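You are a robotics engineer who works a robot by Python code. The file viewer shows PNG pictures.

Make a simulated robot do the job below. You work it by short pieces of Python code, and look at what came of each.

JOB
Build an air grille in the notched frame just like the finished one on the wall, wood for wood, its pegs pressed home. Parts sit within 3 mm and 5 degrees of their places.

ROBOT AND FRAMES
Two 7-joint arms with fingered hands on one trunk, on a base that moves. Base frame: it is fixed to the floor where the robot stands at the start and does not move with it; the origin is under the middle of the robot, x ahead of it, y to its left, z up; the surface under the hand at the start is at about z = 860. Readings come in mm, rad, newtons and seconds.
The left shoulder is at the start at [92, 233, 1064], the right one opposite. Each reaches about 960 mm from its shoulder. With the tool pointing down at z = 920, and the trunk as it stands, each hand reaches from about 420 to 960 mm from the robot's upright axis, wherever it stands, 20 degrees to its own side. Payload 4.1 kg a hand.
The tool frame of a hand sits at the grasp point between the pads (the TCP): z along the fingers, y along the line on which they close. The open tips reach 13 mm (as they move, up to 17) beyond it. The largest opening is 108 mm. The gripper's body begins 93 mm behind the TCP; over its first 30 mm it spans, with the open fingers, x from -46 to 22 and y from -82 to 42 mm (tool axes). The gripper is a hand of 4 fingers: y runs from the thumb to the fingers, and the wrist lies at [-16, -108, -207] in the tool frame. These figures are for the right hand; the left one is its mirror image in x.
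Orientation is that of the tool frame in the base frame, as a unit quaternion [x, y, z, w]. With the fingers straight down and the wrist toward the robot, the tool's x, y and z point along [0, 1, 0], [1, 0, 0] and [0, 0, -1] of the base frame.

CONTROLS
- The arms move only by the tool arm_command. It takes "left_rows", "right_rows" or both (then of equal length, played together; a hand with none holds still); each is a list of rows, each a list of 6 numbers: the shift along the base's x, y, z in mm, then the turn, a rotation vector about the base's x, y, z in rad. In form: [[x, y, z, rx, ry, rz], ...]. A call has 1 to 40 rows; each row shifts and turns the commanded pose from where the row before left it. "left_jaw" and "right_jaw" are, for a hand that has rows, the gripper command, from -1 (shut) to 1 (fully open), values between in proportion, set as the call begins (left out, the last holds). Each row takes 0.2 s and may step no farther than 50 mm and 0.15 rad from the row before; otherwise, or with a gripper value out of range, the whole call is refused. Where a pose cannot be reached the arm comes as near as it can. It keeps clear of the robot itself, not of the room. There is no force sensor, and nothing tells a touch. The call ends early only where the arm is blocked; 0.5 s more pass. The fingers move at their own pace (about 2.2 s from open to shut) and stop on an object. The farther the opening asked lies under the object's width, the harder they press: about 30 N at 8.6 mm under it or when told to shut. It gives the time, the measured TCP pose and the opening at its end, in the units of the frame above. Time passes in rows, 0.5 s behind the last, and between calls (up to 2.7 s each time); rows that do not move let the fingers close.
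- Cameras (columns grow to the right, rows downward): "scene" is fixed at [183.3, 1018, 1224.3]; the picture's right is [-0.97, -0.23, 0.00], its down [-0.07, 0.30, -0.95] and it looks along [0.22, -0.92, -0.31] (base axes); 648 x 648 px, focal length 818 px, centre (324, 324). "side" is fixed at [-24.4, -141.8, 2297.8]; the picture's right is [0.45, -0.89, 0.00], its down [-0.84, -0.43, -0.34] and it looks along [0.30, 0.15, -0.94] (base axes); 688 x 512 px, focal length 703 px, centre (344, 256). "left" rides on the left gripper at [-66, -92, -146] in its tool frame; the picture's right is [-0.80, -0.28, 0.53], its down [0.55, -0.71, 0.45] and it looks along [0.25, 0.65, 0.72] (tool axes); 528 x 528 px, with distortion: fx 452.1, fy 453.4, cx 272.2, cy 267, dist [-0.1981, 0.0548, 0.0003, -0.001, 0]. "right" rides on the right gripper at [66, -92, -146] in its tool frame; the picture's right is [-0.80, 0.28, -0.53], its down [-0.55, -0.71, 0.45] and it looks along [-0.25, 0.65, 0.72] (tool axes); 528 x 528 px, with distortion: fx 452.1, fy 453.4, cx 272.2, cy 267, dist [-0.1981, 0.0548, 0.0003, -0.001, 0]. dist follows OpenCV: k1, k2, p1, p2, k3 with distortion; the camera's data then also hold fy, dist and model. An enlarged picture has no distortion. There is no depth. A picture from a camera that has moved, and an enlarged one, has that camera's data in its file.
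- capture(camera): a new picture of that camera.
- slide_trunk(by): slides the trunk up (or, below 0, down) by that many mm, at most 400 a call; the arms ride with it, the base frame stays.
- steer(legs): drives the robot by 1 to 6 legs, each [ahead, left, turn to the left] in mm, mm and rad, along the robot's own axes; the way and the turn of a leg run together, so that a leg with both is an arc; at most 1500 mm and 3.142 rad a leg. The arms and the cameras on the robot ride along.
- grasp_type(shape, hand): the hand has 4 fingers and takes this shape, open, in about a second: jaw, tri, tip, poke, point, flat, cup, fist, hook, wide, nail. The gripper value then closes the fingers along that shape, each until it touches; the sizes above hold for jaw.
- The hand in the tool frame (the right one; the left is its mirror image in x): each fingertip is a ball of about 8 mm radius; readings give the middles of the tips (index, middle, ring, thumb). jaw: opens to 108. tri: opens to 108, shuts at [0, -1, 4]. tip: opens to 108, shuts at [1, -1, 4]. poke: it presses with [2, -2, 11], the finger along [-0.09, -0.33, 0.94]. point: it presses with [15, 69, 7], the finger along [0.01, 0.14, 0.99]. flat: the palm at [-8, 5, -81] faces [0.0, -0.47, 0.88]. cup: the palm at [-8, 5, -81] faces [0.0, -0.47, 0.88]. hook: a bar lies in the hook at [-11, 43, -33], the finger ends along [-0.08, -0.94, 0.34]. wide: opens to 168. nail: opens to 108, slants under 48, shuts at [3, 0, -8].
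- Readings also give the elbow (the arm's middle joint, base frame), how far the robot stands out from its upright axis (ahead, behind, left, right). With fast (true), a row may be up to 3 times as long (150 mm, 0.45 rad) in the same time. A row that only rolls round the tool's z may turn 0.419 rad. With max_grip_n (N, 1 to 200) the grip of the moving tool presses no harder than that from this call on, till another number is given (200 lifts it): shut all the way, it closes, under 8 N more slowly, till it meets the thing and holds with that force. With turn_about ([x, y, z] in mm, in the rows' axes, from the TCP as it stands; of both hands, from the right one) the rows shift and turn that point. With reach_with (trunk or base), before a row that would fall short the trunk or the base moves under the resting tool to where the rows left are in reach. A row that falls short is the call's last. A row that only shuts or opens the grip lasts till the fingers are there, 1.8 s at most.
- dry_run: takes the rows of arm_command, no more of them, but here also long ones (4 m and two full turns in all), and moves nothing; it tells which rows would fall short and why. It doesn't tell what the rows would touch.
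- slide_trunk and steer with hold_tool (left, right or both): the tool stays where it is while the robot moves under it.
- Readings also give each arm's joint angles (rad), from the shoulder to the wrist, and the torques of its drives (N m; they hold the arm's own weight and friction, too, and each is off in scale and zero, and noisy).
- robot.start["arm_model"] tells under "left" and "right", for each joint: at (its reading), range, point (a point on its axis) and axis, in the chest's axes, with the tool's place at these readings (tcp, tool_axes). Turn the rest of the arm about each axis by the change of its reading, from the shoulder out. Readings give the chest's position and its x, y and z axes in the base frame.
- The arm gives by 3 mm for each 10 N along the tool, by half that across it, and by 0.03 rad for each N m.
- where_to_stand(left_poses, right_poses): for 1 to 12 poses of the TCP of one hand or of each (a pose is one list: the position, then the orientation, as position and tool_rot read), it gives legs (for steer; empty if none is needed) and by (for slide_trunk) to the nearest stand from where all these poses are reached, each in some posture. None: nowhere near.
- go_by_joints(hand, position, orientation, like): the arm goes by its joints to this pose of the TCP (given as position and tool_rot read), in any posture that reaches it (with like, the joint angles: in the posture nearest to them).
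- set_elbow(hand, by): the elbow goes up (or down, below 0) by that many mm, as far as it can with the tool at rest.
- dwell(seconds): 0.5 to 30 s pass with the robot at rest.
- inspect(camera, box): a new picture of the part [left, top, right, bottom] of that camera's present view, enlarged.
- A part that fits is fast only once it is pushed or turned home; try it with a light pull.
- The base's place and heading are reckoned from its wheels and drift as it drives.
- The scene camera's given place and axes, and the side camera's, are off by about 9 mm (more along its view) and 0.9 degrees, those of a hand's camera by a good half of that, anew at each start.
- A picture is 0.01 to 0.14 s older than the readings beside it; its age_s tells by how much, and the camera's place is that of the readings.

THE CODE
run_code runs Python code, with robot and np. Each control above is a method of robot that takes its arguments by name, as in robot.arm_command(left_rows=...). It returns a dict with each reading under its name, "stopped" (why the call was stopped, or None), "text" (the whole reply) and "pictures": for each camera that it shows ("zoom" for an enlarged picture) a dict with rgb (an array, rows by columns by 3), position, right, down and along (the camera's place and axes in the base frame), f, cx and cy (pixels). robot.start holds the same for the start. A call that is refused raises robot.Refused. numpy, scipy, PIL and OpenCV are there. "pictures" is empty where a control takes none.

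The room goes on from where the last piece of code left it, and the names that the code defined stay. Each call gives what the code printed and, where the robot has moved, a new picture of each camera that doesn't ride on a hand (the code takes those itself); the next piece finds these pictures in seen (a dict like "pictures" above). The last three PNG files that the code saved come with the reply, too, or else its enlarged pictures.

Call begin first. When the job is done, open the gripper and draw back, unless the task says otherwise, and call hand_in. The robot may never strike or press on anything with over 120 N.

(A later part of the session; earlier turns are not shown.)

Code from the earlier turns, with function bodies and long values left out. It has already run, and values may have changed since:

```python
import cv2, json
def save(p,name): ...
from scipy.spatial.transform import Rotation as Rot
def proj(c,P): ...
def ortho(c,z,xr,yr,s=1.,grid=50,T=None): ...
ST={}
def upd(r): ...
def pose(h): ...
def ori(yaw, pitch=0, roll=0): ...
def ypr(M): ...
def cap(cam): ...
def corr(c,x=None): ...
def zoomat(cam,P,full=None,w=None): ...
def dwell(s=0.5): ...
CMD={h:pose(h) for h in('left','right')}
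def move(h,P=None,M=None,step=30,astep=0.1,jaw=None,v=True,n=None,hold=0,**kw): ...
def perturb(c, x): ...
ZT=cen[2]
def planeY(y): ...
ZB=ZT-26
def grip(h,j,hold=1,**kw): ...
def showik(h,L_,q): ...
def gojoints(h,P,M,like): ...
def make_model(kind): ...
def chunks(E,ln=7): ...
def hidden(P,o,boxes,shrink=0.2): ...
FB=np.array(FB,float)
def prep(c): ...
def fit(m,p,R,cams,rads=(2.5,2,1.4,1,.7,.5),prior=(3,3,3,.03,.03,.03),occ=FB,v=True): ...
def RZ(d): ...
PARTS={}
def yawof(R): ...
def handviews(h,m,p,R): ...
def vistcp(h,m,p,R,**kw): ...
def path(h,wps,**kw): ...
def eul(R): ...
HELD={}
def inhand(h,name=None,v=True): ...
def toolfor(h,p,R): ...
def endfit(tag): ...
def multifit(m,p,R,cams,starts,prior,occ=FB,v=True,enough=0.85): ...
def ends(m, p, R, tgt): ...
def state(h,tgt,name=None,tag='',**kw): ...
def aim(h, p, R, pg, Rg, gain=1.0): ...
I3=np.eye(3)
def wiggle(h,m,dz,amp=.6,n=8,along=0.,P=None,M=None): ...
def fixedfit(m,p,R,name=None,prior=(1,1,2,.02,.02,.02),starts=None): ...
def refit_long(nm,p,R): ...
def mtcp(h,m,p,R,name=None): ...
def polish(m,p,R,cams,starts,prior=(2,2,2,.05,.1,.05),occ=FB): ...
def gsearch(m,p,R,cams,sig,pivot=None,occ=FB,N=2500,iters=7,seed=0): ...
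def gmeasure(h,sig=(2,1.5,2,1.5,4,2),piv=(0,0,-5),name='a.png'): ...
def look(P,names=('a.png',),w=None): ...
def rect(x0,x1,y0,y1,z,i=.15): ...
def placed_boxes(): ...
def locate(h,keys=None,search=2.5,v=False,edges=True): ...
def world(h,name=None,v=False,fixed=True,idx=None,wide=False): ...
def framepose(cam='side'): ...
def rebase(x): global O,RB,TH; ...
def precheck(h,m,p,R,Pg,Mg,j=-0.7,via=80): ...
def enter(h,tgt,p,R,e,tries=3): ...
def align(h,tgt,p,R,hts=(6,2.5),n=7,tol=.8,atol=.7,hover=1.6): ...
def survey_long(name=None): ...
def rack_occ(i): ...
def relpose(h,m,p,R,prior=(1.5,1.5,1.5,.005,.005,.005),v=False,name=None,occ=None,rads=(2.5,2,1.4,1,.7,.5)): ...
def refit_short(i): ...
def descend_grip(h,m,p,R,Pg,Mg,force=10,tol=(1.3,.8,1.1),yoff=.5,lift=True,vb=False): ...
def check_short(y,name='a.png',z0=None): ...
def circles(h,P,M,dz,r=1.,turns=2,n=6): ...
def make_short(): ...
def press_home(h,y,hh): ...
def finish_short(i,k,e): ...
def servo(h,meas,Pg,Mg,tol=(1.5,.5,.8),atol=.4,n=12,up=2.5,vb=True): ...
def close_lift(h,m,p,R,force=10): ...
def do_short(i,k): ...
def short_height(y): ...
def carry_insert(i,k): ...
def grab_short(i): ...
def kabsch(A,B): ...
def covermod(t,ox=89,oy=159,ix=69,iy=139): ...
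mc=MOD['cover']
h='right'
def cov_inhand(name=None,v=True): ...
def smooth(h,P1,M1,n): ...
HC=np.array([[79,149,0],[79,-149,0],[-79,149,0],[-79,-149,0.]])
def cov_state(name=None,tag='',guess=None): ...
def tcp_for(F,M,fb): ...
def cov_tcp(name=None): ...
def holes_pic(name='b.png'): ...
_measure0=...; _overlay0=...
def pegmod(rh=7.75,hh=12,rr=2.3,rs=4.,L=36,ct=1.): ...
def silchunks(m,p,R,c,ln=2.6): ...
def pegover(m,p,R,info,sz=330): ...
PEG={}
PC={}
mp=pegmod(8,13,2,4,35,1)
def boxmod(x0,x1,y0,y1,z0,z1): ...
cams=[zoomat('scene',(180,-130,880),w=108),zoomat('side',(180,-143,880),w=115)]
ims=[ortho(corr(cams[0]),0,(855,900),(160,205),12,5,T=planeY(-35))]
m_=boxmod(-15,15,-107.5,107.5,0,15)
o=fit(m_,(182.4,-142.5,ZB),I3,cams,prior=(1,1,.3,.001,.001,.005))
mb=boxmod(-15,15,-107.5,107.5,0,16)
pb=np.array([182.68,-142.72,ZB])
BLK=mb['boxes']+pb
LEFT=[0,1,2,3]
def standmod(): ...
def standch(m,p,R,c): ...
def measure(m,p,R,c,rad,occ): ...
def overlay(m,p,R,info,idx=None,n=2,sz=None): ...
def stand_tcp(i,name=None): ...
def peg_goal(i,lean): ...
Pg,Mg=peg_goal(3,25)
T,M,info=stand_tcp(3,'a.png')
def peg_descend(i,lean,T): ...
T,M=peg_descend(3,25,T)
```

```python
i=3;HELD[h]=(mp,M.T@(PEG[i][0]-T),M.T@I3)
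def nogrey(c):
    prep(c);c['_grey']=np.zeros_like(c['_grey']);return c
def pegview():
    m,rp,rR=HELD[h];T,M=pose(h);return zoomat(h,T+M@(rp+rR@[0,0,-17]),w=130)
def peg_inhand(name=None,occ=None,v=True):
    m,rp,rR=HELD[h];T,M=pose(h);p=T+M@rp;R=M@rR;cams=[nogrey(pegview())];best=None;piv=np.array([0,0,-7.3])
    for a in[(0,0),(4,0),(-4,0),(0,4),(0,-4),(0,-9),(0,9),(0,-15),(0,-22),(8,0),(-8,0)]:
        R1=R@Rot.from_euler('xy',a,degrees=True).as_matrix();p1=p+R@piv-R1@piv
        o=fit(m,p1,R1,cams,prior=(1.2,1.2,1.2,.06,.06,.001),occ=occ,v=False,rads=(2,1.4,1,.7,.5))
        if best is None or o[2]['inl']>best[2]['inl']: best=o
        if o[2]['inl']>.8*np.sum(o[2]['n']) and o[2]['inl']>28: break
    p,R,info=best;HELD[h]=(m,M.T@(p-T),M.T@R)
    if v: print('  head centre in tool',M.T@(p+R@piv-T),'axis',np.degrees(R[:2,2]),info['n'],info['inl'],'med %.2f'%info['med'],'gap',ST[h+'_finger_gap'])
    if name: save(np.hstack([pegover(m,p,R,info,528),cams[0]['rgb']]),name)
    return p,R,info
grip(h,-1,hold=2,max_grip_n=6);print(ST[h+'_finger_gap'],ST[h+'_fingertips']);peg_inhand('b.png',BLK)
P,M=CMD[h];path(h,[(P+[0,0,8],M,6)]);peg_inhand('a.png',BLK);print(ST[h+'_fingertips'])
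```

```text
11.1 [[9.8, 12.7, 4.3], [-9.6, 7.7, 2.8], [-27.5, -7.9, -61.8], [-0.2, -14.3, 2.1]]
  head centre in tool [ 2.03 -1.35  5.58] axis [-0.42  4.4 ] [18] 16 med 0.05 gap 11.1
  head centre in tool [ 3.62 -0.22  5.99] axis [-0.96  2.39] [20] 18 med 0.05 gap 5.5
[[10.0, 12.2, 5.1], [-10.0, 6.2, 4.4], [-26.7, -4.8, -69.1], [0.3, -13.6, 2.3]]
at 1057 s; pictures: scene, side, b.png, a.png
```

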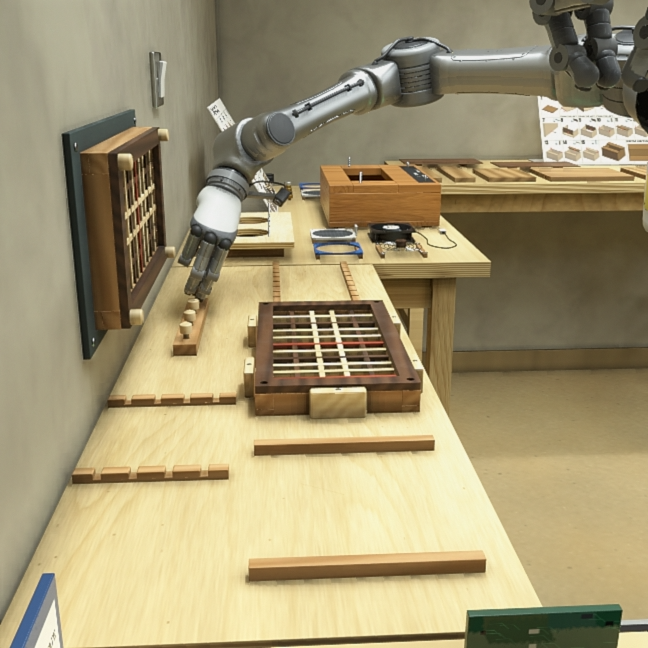

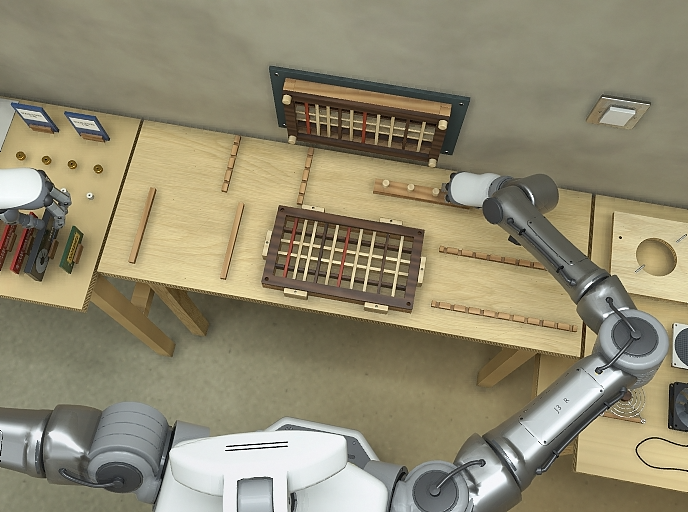

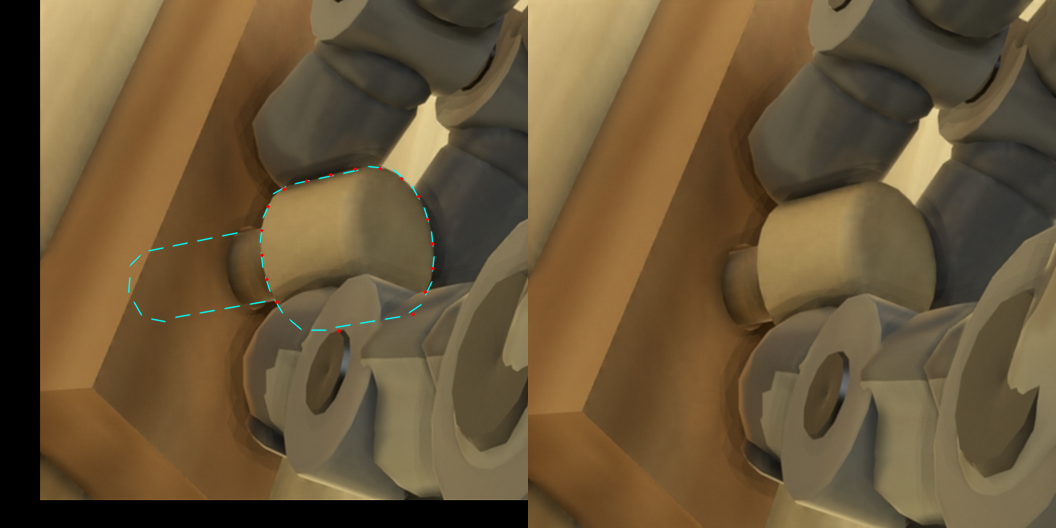

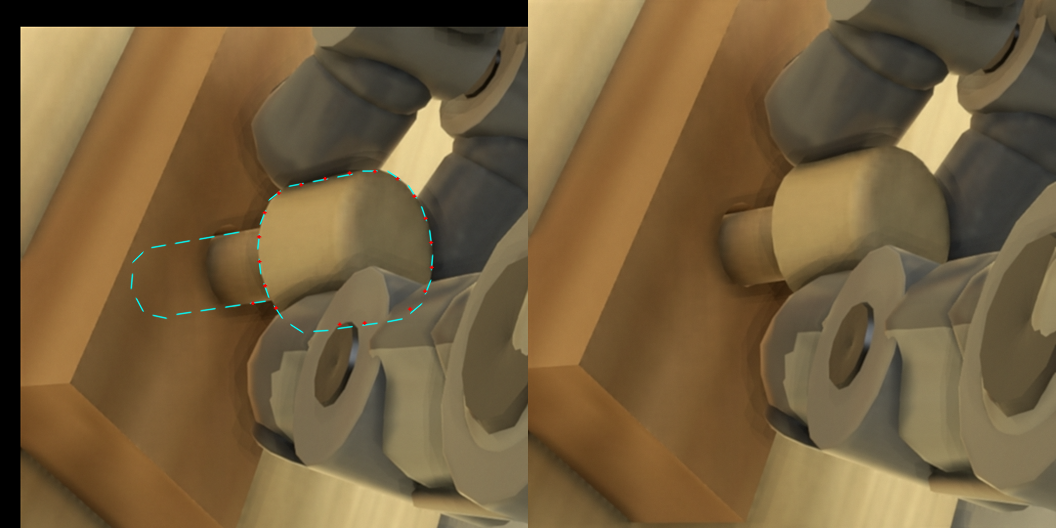

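```python
for k in range(3):
    dwell(2);p,R,info=peg_inhand('a.png',BLK);print(p,ST[h+'_fingertips'])
save(np.hstack([zoomat('scene',p,w=108)['rgb'][68:580],zoomat('left',p,w=88)['rgb'][8:520] if zoomat('left',p,w=88) else zoomat('side',p,w=115)['rgb']]),'b.png')
```

```text
head centre in tool [3.55 0.02 6.21] axis [-1.35  2.5 ] [19] 17 med 0.07 gap 5.3
[ 180.95 -223.97  897.47] [[10.0, 12.2, 5.1], [-10.0, 6.2, 4.4], [-26.7, -4.8, -69.1], [0.3, -13.6, 2.3]]
  head centre in tool [3.21 0.31 6.72] axis [-2.63  1.69] [20] 18 med 0.06 gap 5.6
[ 181.25 -223.66  897.14] [[10.0, 12.2, 5.1], [-10.0, 6.2, 4.4], [-27.6, -4.8, -68.4], [0.3, -13.6, 2.3]]
  head centre in tool [2.92 0.78 7.27] axis [-3.31 -0.02] [19] 18 med 0.07 gap 5.6
[ 181.65 -223.4   896.77] [[10.0, 12.2, 5.1], [-10.0, 6.2, 4.4], [-27.6, -4.8, -68.4], [0.3, -13.6, 2.3]]
at 1063 s; pictures: scene, side, a.png, b.png
```

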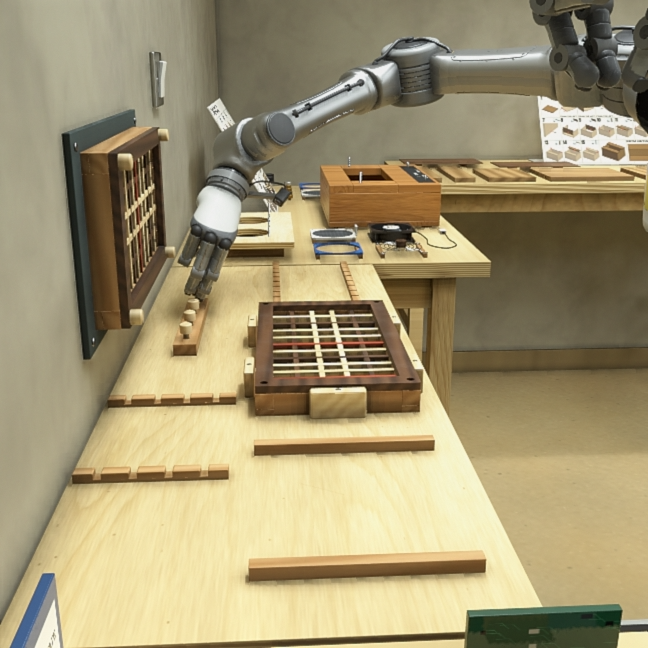

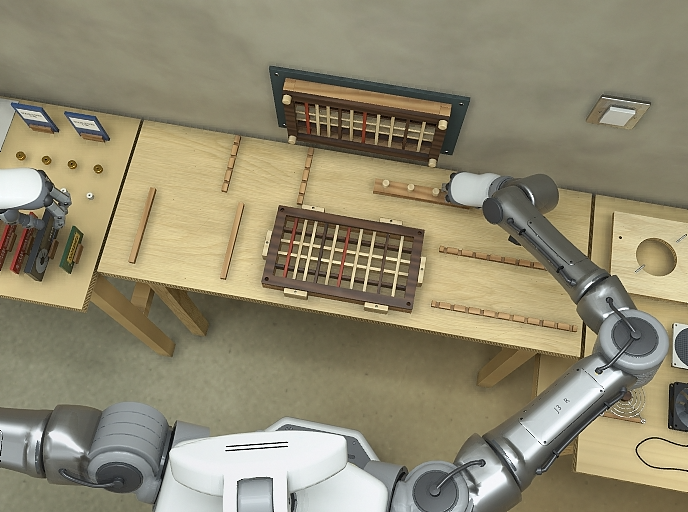

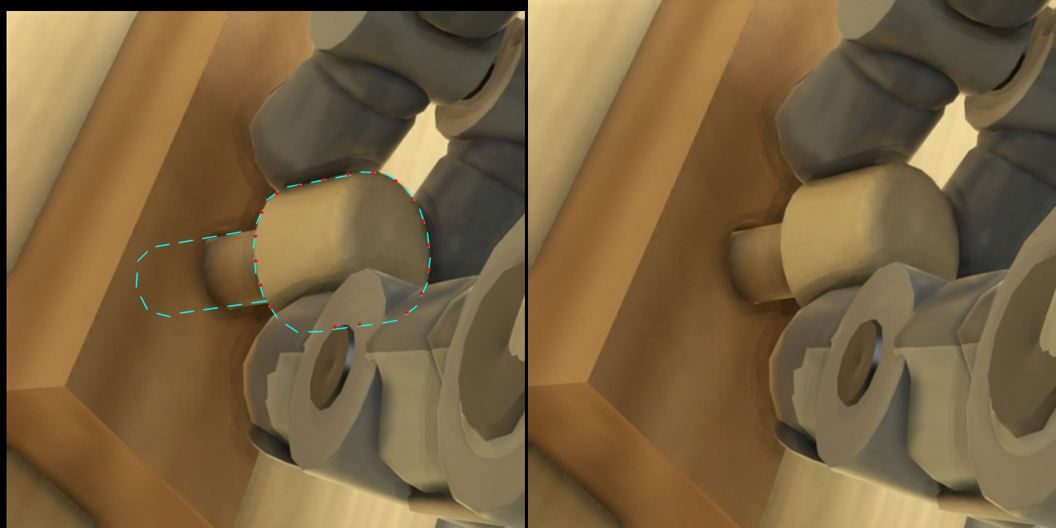

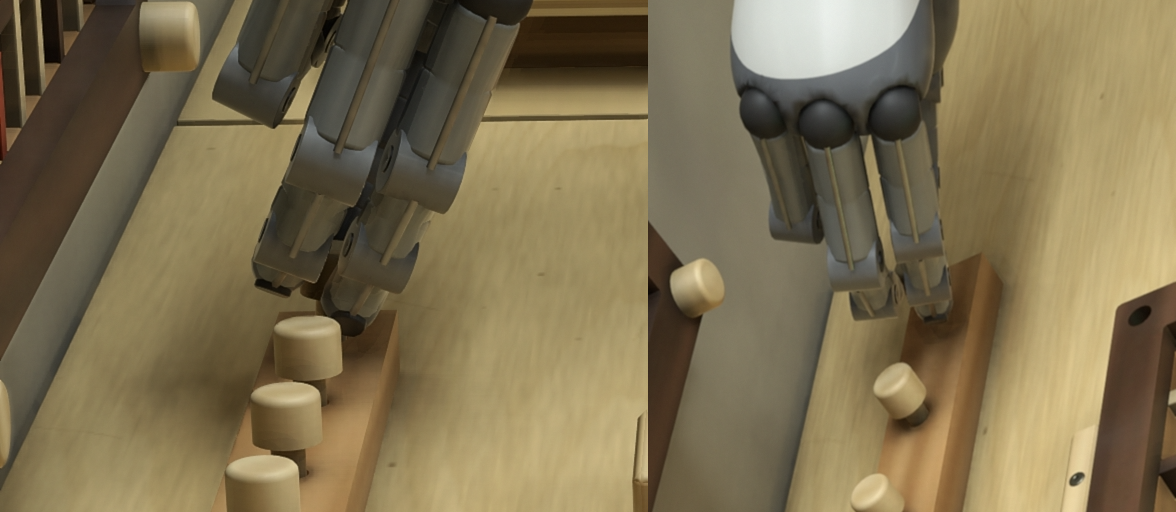

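```python
P,M=CMD[h];path(h,[(P+[0,0,-7],M,5)]);grip(h,26/54-1,hold=3);HELD.pop(h)
P,M=CMD[h];ax=-M[:,2];path(h,[(P+ax*25,M,6),(P+ax*25+[-50,0,30],M,5)])
upd(robot.grasp_type(shape='tip',hand=h))
acc=[]
for gp in(11,26,11,26,11,26):
    grip(h,gp/54-1,hold=3);t_=np.array(ST[h+'_fingertips']);acc.append(t_[[0,3]]);print(gp,ST[h+'_finger_gap'],t_[[0,3]].ravel())
print(np.mean(acc[0::2],0),np.mean(acc[1::2],0))
def peg_refit(i,name='b.png'):
    P=PEG[i][0];cams=[zoomat('scene',P-[0,0,10],w=108),zoomat('side',P-[0,0,10],w=115)]
    p,R,info=multifit(mp,P,I3,cams,[(0,)*6,(1,0,0,0,0,0),(-1,0,0,0,0,0),(0,1.5,0,0,0,0),(0,-1.5,0,0,0,0),(0,0,2,0,0,0)],(2,2,2,.04,.04,.001),occ=BLK);save(pegover(mp,p,R,info),name);return p,R
PEG[3]=peg_refit(3)
```

```text
11 11.3 [ 2.1  6.8  2.8  0.7 -9.5  2. ]
26 24.8 [  0.8  20.    4.8  -0.7 -21.    3. ]
11 11.7 [  1.2  12.5   4.4   0.1 -14.2   3.1]
26 25.0 [ -0.4  19.8   4.   -0.9 -20.6   3.9]
11 11.3 [  1.1  13.1   4.6   0.6 -13.4   3.9]
26 25.5 [  0.   19.9   3.6  -1.1 -20.7   2.2]
[[  1.47  10.8    3.93]
 [  0.47 -12.37   3.  ]] [[  0.13  19.9    4.13]
 [ -0.9  -20.77   3.03]]
fit p [ 181.13 -226.62  895.66] deg [ 2.59 -4.02 -0.08] n [21, 0] inl 18 med 0.11 sd [0.26 1.9  0.54] [1.12 1.03 0.06]
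at 1079 s; pictures: scene, side, b.png
```

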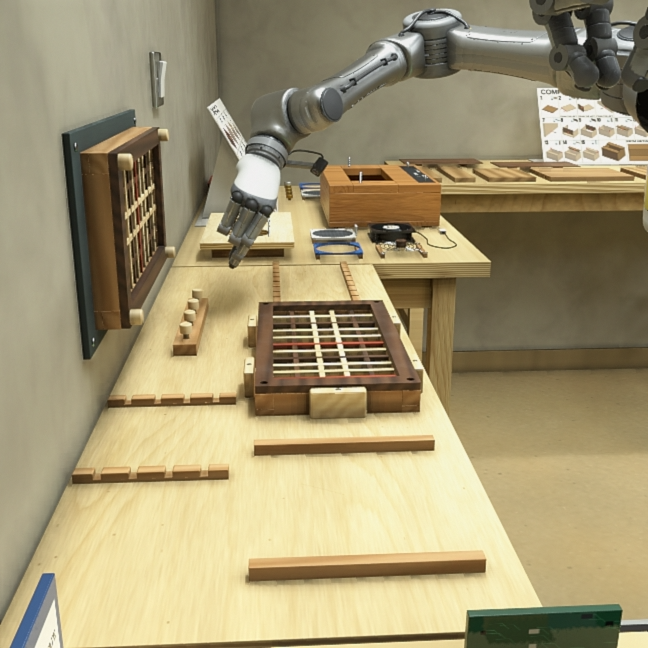

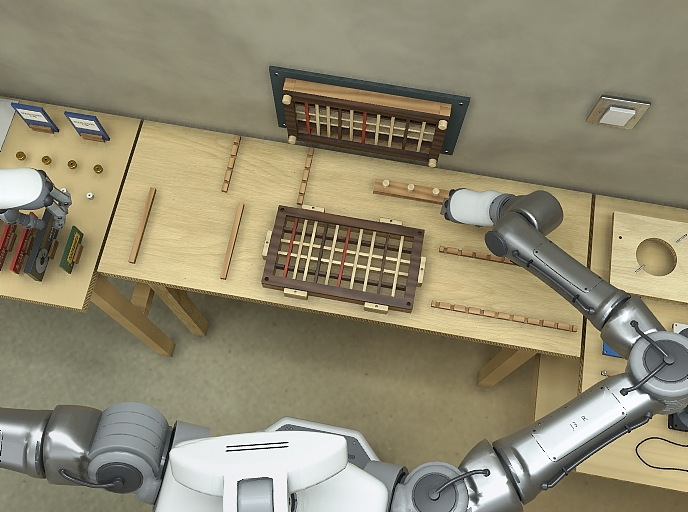

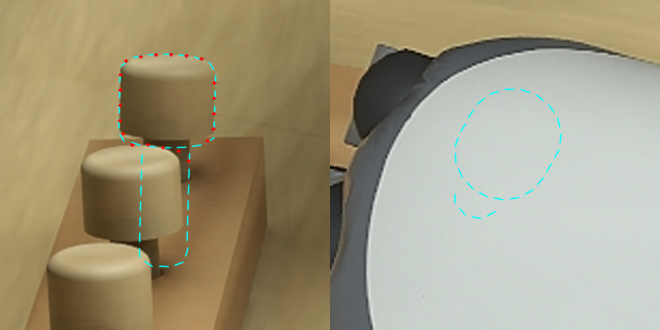

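```python
PIN=np.array([.6,-.4,3.6])
def peg_goal(i,lean):
    M=ori(90,-lean,-2);p,R=PEG[i];return p+R@[0,0,-7.3]-M@PIN,M
def dxof(T,M):
    T0,M0=pose(h);return T0,M0
def fixcam(c,T,M):
    # the hand camera's picture c, placed by the true TCP pose T,M
    T0,M0=pose(h);cc=corr(c);D=M@M0.T;true=T+D@(cc['position']-T0)
    w=Rot.from_matrix(D).as_rotvec();c['dx']=np.r_[0,0,0,w];c['dx'][:3]=true-perturb(cc,c['dx'])['position'];return c
def peg_refit(i,T,M,name='b.png'):
    P,R=PEG[i];cams=[zoomat('scene',P-[0,0,10],w=108),fixcam(zoomat(h,P-[0,0,10],w=120),T,M)]
    p,R,info=multifit(mp,P,R,cams,[(0,)*6,(1,0,0,0,0,0),(-1,0,0,0,0,0),(0,1.5,0,0,0,0),(0,-1.5,0,0,0,0)],(2,2,1,.03,.03,.001),occ=BLK);save(pegover(mp,p,R,info),name);return p,R
Pg,Mg=peg_goal(3,30);move(h,Pg+[-26,3,35],Mg,step=10)
T,M,info=stand_tcp(3,'a.png');print(T-Pg,CMD[h][0]-T,info['n'],info['inl'])
PEG[3]=peg_refit(3,T,M)
T,M=peg_descend(3,30,T)
```

```text
right P [ 159.8 -227.8  926.8] err [ 5.4 -4.8 -0. ] ypr [ 89.71 -29.85  -2.21] gap 25.5 q [ 1.29  1.18 -1.44  1.77  1.87 -0.48 -1.13] elb [-209. -512. 1221.]
[-20.46  -2.36  35.34] [-5.54  5.36 -0.34] [124, 47] 123
fit p [ 181.49 -226.98  895.8 ] deg [ 2.76 -2.15 -0.09] n [19, 20] inl 31 med 0.16 sd [0.17 0.16 0.12] [1.04 0.97 0.06]
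  over [  1.69   2.02 -21.03]
  over [ -0.57  -0.48 -20.48]
  err [0.04 0.93 0.1 ] [ 89.7  -29.95  -2.35]
at 1086 s; pictures: scene, side, b.png, a.png
```

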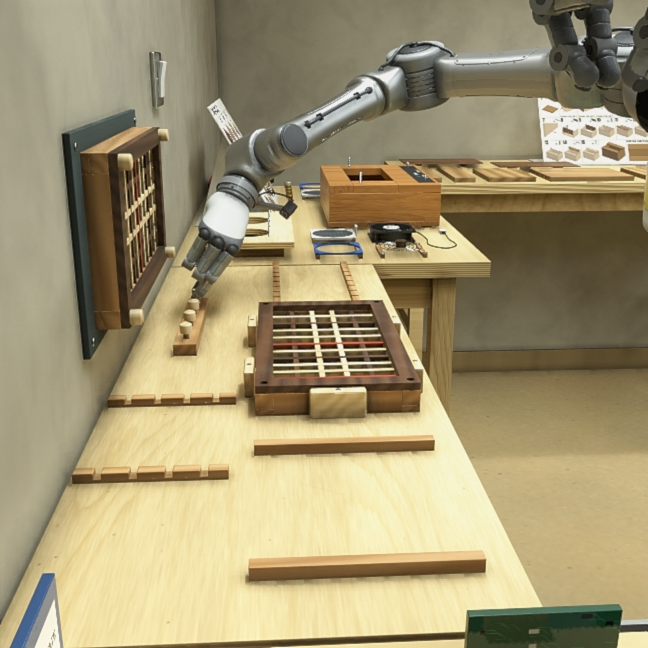

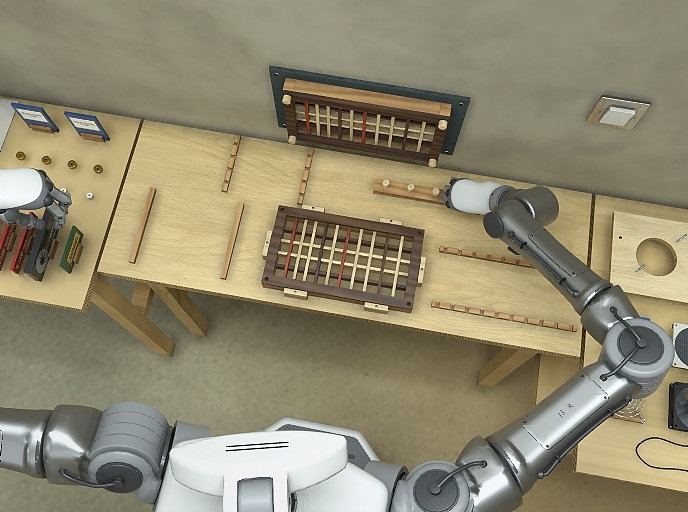

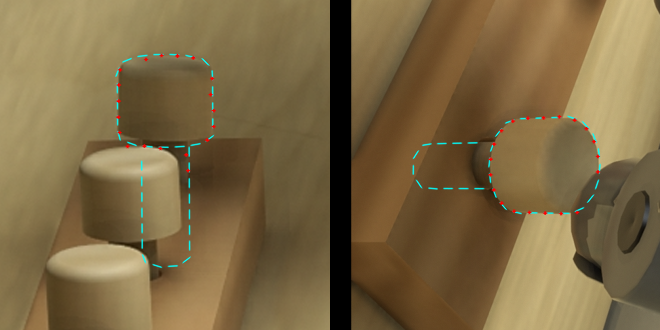

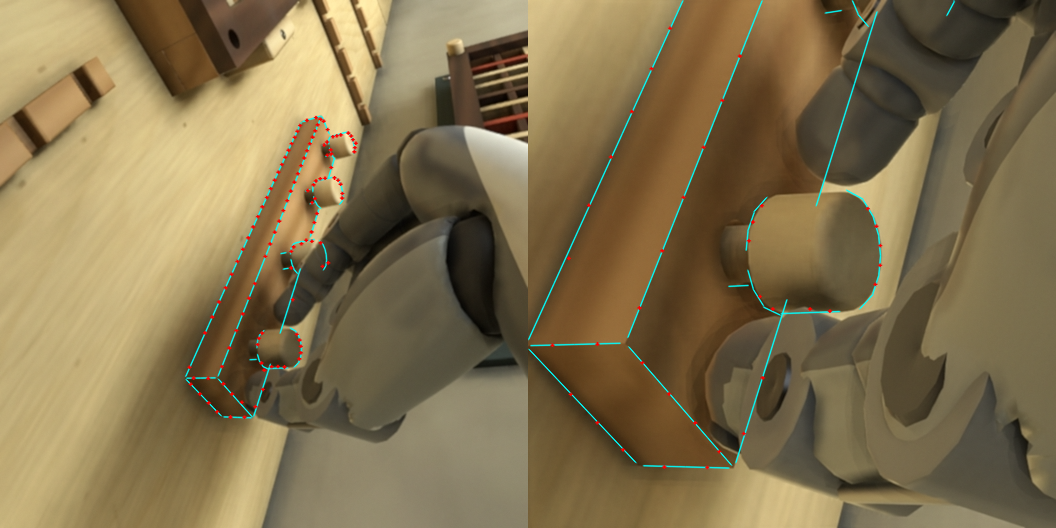

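```python
i=3;HELD[h]=(mp,M.T@(PEG[i][0]-T),M.T@PEG[i][1])
def nogrey(c,P=None,er=.9):
    prep(c)
    if '_er' not in c:
        d=185 if P is None else np.linalg.norm(P-c['position']);r=max(1,int(er*c['f']/d));g=c['_grey']
        g2=cv2.morphologyEx((g>0).astype(np.uint8),cv2.MORPH_CLOSE,cv2.getStructuringElement(cv2.MORPH_ELLIPSE,(2*r+1,2*r+1)))
        c['_grey']=cv2.erode(g2,cv2.getStructuringElement(cv2.MORPH_ELLIPSE,(2*r+1,2*r+1))).astype(g.dtype);c['_er']=1
    return c
grip(h,-1,hold=2,max_grip_n=6);print(ST[h+'_finger_gap'],ST[h+'_fingertips']);peg_inhand('b.png',BLK)
P,M=CMD[h];path(h,[(P+[0,0,8],M,6)]);peg_inhand('a.png',BLK);print(ST[h+'_fingertips'])
```

```text
12.0 [[1.7, 12.7, 4.3], [-8.9, -4.2, -58.5], [-26.9, -6.8, -66.4], [-0.9, -15.0, 3.3]]
  head centre in tool [ 0.06 -0.76  2.72] axis [4.58 3.72] [18] 17 med 0.11 gap 12.0
  head centre in tool [ 0.72 -1.    3.79] axis [7.81 5.26] [23] 22 med 0.04 gap 12.9
[[1.7, 12.7, 4.3], [-9.1, -2.9, -62.6], [-27.5, -5.7, -71.0], [-0.9, -15.0, 3.3]]
at 1089 s; pictures: scene, side, b.png, a.png
```

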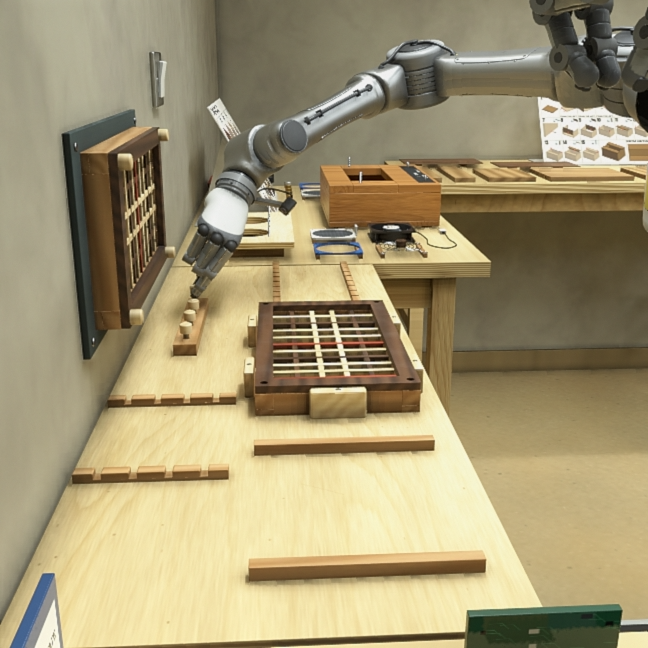

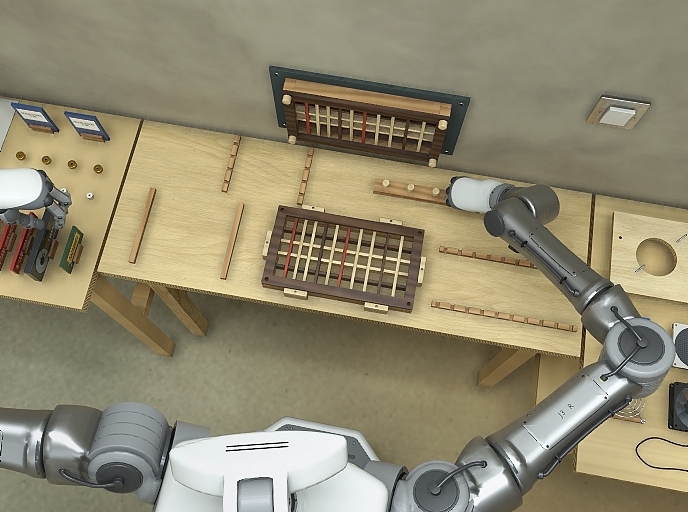

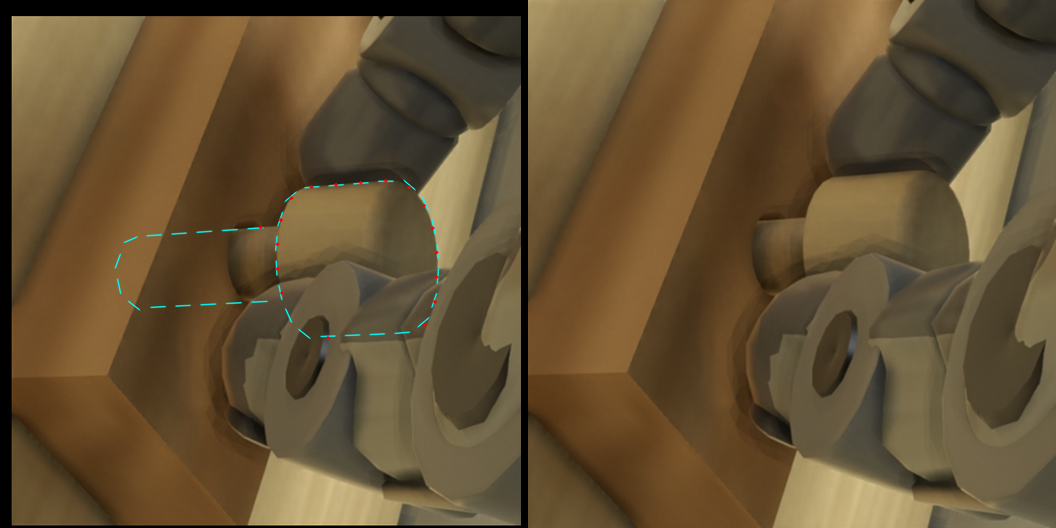

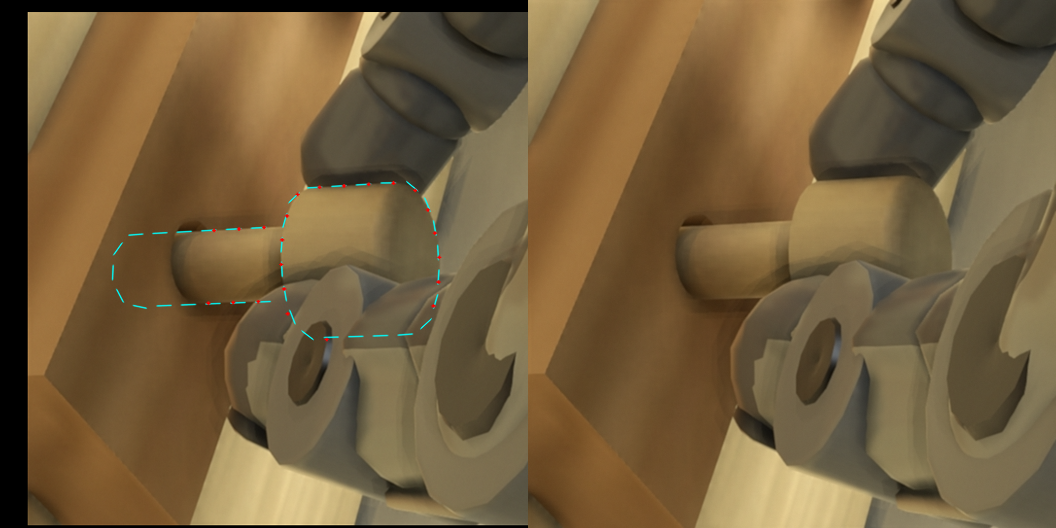

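```python
P,M=CMD[h];path(h,[(P+[0,0,14],M,7)]);peg_inhand('a.png',BLK);print(ST[h+'_fingertips']);LEFT.remove(3)
P,M=CMD[h];path(h,smooth(h,P+[-45,0,16],M,8));p,R,info=peg_inhand('a.png',BLK);print(ST[h+'_fingertips'],p)
save(np.hstack([zoomat('scene',p-[0,0,15],w=108)['rgb'][68:580],zoomat('left',p-[0,0,15],w=88)['rgb'][8:520]]),'b.png')
```

```text
head centre in tool [-1.94 -0.25  3.34] axis [4.01 3.15] [31] 29 med 0.14 gap 12.2
[[1.7, 12.7, 4.3], [-9.1, -2.9, -62.6], [-27.5, -5.7, -71.0], [-0.9, -15.0, 3.3]]
  head centre in tool [-1.67  0.07  3.43] axis [4.59 3.18] [31] 27 med 0.09 gap 11.6
[[1.7, 12.7, 4.3], [-9.1, -2.9, -62.6], [-27.5, -5.7, -71.0], [-0.9, -15.0, 3.3]] [ 138.91 -225.54  933.73]
at 1093 s; pictures: scene, side, a.png, b.png
```

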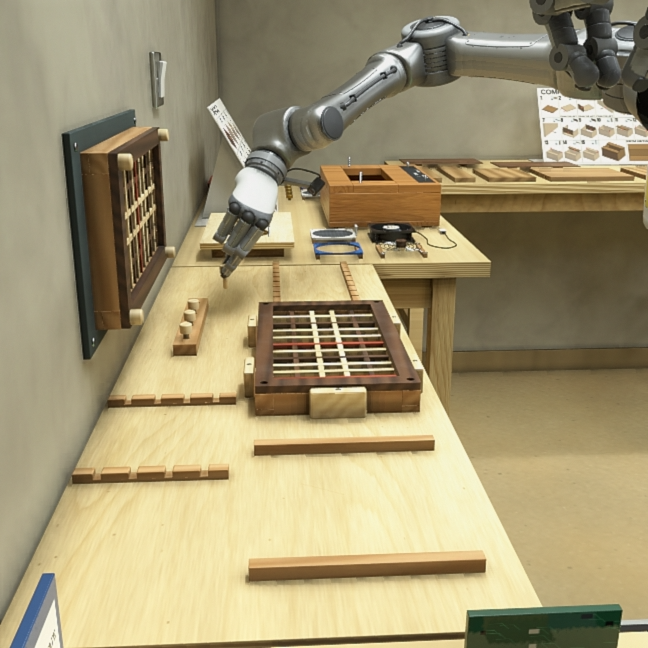

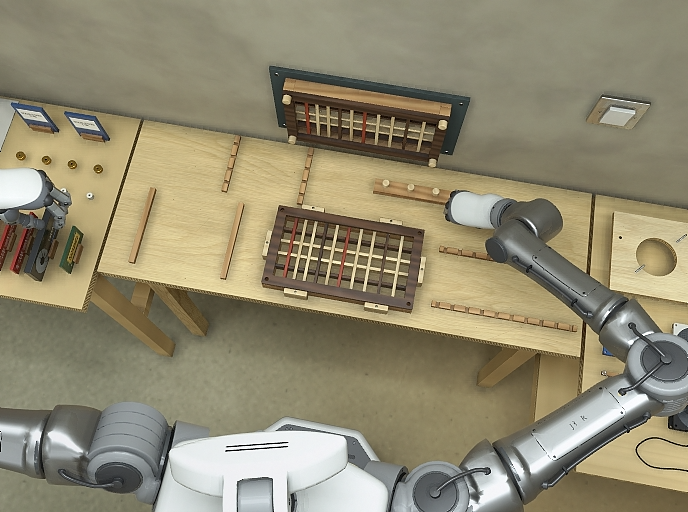

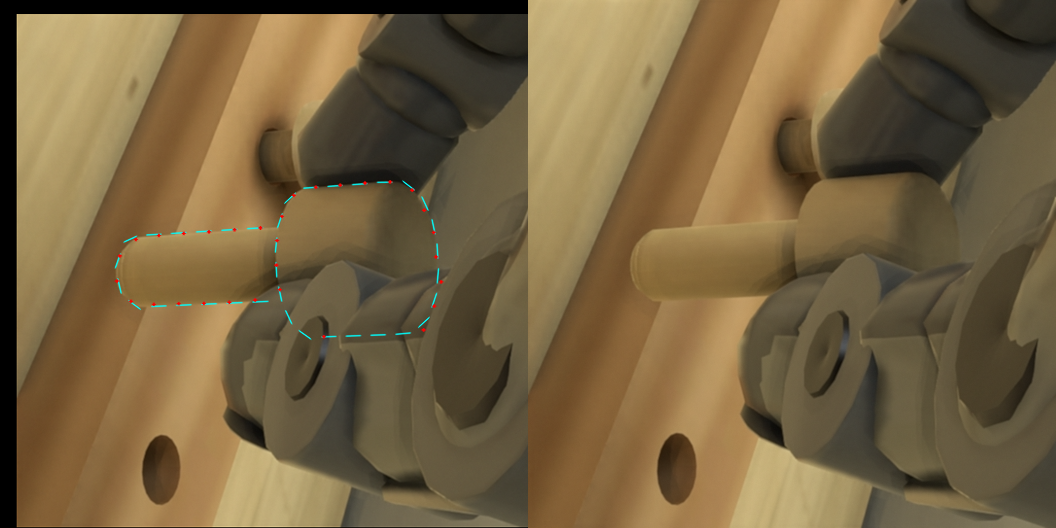

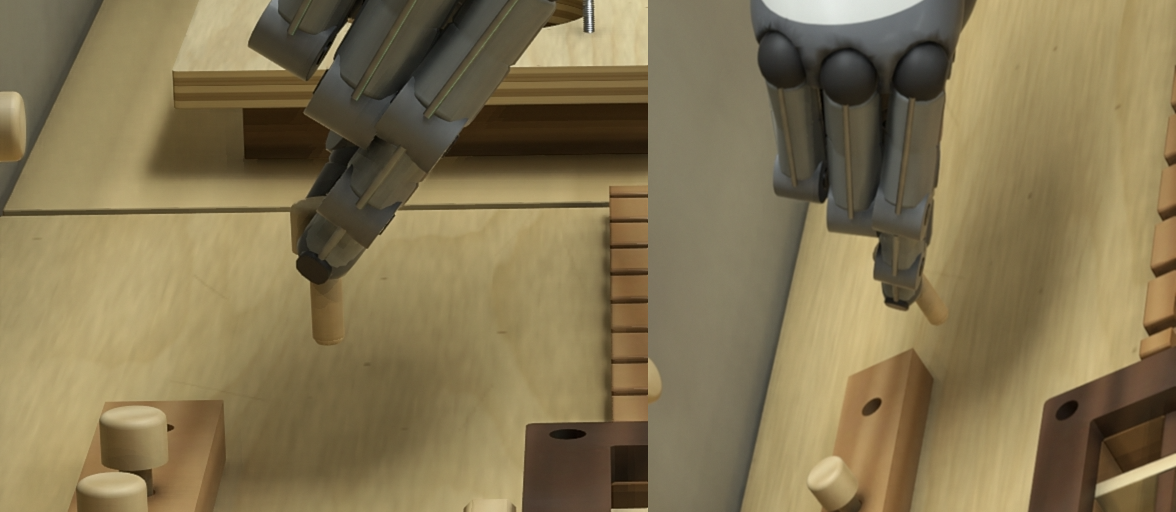

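```python
_sil0=silchunks
def silchunks(m,p,R,c,ln=2.6):
    ch=_sil0(m,p,R,c,ln)
    if c.get('hand'):
        mid=ch.mean(1);a,b=proj(c,np.array([p,p+R@[0,0,-30]]));t=(b-a)/np.linalg.norm(b-a);n=np.array([-t[1],t[0]]);n*=np.sign(n[1]);sc=c['f']/((p-c['position'])@c['along'])
        d=(proj(c,mid@R.T+p)-a)@n/sc;ch=ch[~((d>.5)&(mid[:,2]>-19.5))]
    return ch
print('hand' in corr(dict(cap(h),hand=1)))
ZC=ZT+9.03
HOLES={k:PARTS['C'][0]*[1,1,0]+PARTS['C'][1]@v*[1,1,0]+[0,0,ZC] for k,v in zip(('FL','FR','NL','NR'),HC)}
mcf=dict(mc,ch=chunks(mc['E'],6));COV=np.array([[[-89,-159,ZB],[89,159,ZC-.05]]])
def cov_tcp(k,name=None):
    pc,Rc=PARTS['C'];full=cap(h);cams=[c for c in[full,zoomat(h,HOLES[k]*[.93,.96,1],full,w=190)] if c];best=None
    occ=FB[-6:]
    if h in HELD:
        m,rp,rR=HELD[h];T,M=pose(h);q=np.array([T+M@rp,T+M@(rp+rR@[0,0,-35])]);occ=np.concatenate([occ,[[q.min(0)-[5,5,1],q.max(0)+[5,5,1]]]])
    for d in[(0,0,0),(0,1.5,0),(0,-1.5,0),(1.5,0,0),(-1.5,0,0),(0,0,1.5),(0,0,-1.5)]:
        o=fit(mcf,pc+np.array(d),Rc,cams,prior=(1.5,1.5,1.5,.003,.003,.003),occ=occ,v=False)
        if best is None or o[2]['inl']>best[2]['inl']: best=o
        if o[2]['inl']>.7*np.sum(o[2]['n']) and o[2]['inl']>40: break
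    p1,R1,info=best;T,M=pose(h)
    if name: save(overlay(mcf,p1,R1,info),name)
    D=Rc@R1.T;return pc+D@(T-p1),D@M,info
def peg_state(k,name='a.png',tag='',cname=None):
    T,M,ci=cov_tcp(k,cname);m,rp,rR=HELD[h];p=T+M@rp;R=M@rR;piv=np.array([0,0,-7.3])
    cams=[dict(fixcam(nogrey(pegview()),T,M),hand=1),nogrey(zoomat('scene',p-[0,0,17],w=108),p,.5)];best=None
    for a in[(0,0),(3,0),(-3,0),(0,4),(0,-4),(0,-9),(0,9),(7,0),(-7,0),(0,-15),(0,15)]:
        R1=R@Rot.from_euler('xy',a,degrees=True).as_matrix();p1=p+R@piv-R1@piv
        o=fit(m,p1,R1,cams,prior=(1.2,1.2,1.2,.06,.06,.001),occ=COV,v=False,rads=(2,1.4,1,.7,.5))
        if best is None or o[2]['inl']>best[2]['inl']: best=o
        if o[2]['inl']>.75*np.sum(o[2]['n']) and o[2]['inl']>28: break
    p,R,info=best;HELD[h]=(m,M.T@(p-T),M.T@R);tip=p+R@[0,0,-35]-HOLES[k]
    print(tag,'tip',tip,'axis',np.degrees(R[:2,2]),'head in tool',M.T@(p+R@piv-T),info['n'],info['inl'],'med %.2f'%info['med'],'cov',ci['inl'],'gap',ST[h+'_finger_gap'],'cmd',CMD[h][0].round(1))
    if name: save(pegover(m,p,R,info,500),name)
    return p,R,tip
def upright(R):
    z=R[:,2];w=np.cross(z,[0,0,1.]);return Rot.from_rotvec(w/np.linalg.norm(w)*np.arcsin(np.linalg.norm(w))).as_matrix()@R
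def peg_aim(k,p,R,z,gain=1.,again=None,gz=None):
    again=gain if again is None else again;gz=gain if gz is None else gz
    w=Rot.from_matrix(upright(R)@R.T).as_rotvec()*again;dR=Rot.from_rotvec(w).as_matrix();P,M=CMD[h];tip=p+R@[0,0,-35]
    return tip+np.array([gain,gain,gz])*(HOLES[k]+[0,0,z]-tip)+dR@(P-tip),dR@M
k='FR';P,M=peg_aim(k,p,R,14,1,.7);path(h,smooth(h,P+[0,0,4],M,14));p,R,tip=peg_state(k,cname='b.png')
```

```text
True
 tip [ 1.73  3.01 18.59] axis [-2.07 -2.28] head in tool [-0.97 -0.52  4.85] [21, 26] 40 med 0.10 cov 212 gap 12.7 cmd [  71.  -144.7  943.9]
at 1097 s; pictures: scene, side, b.png, a.png
```

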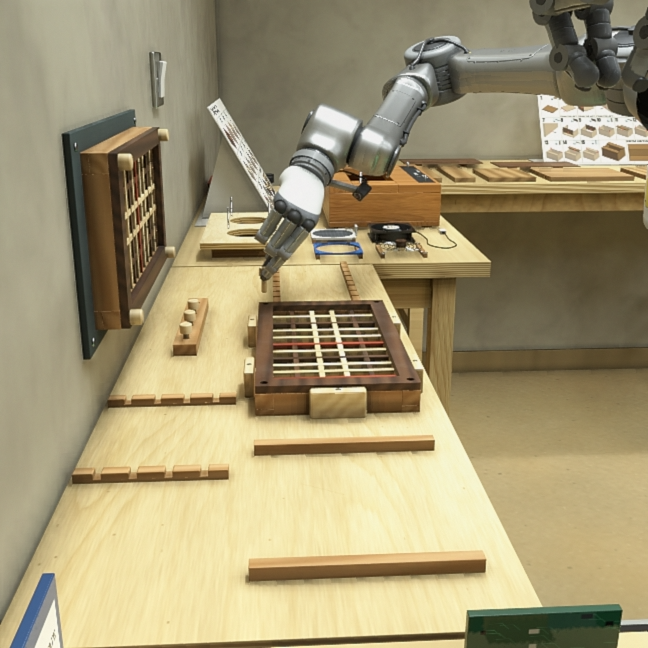

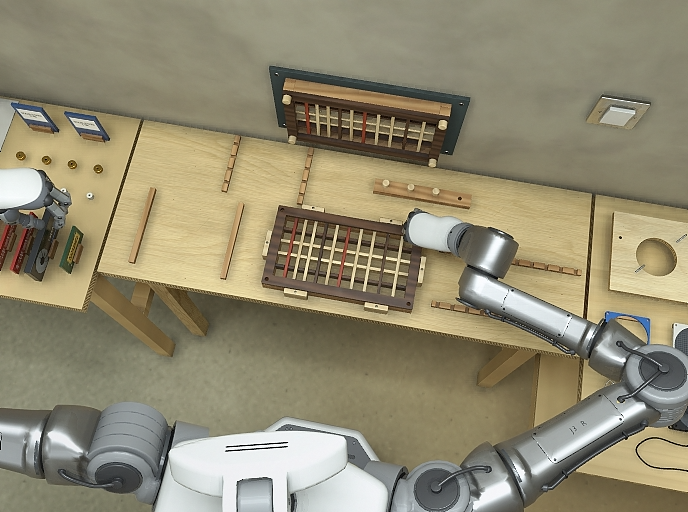

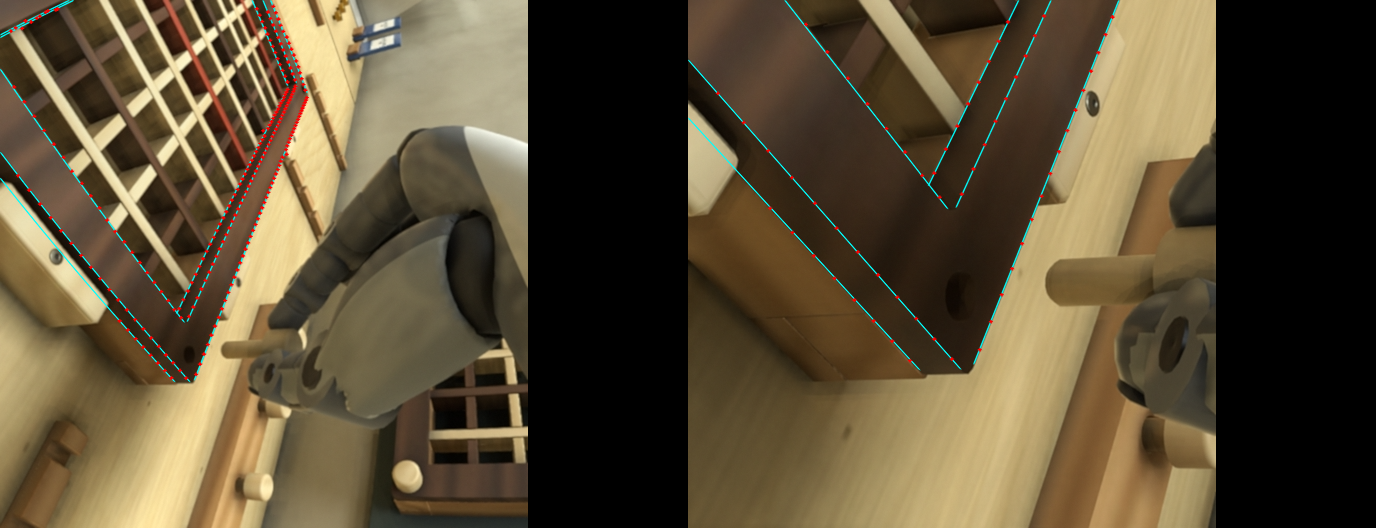

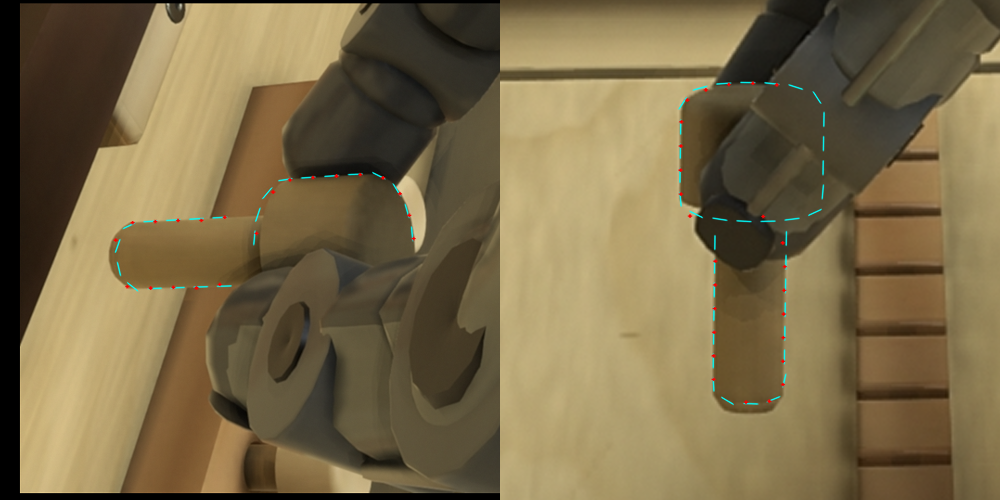

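```python
T,M,ci=cov_tcp(k)
cams=[dict(fixcam(nogrey(pegview()),T,M),hand=1),nogrey(zoomat('scene',p-[0,0,17],w=108),p,.5)]
res=[]
for L in(35.5,36,36.5):
    for ct in(.8,1.2,1.6):
        for rs in(3.9,4.0):
            m_=pegmod(8,13,2,rs,L,ct);o=fit(m_,p,R,cams,prior=(1.2,1.2,1.2,.06,.06,.001),occ=COV,v=False,rads=(1,.7,.5,.5))
            res.append((o[2]['inl'],-o[2]['med'],L,ct,rs,np.sum(o[2]['n']),np.degrees(o[1][:2,2]).round(1)))
for r_ in sorted(res,key=lambda r:r[:2],reverse=True)[:8]: print(r_)
m_=pegmod(8,13,2,4,36,1.2);o=fit(m_,p,R,cams,prior=(1.2,1.2,1.2,.06,.06,.001),occ=COV,rads=(1,.7,.5,.5));save(pegover(m_,*o,sz=660),'a.png')
```

```text
(46, np.float64(-0.04134694999605618), 36.5, 1.6, 3.9, np.int64(51), array([-2.2, -2.5]))
(46, np.float64(-0.04763347293821888), 36, 1.2, 3.9, np.int64(52), array([-2.2, -2.4]))
(45, np.float64(-0.05911593025330976), 36, 0.8, 3.9, np.int64(52), array([-2.3, -2.6]))
(44, np.float64(-0.042445824811072536), 36.5, 1.2, 3.9, np.int64(53), array([-2.4, -2.8]))
(44, np.float64(-0.06731241879935476), 36.5, 0.8, 3.9, np.int64(52), array([-2.6, -3.1]))
(44, np.float64(-0.08551907343303952), 36.5, 1.6, 4.0, np.int64(51), array([-2.3, -2.5]))
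(44, np.float64(-0.10220824587571119), 36, 1.2, 4.0, np.int64(50), array([-2.2, -2.4]))
(43, np.float64(-0.0974428679845124), 36, 0.8, 4.0, np.int64(50), array([-2.4, -2.7]))
fit p [  79.2  -147.47  947.93] xyz deg [ 2.38 -2.24  0.74] n [22, 28] inl 44 med 0.10 sd [0.13 0.18 0.08] [0.43 0.32 0.06]
at 1097 s; pictures: a.png
```

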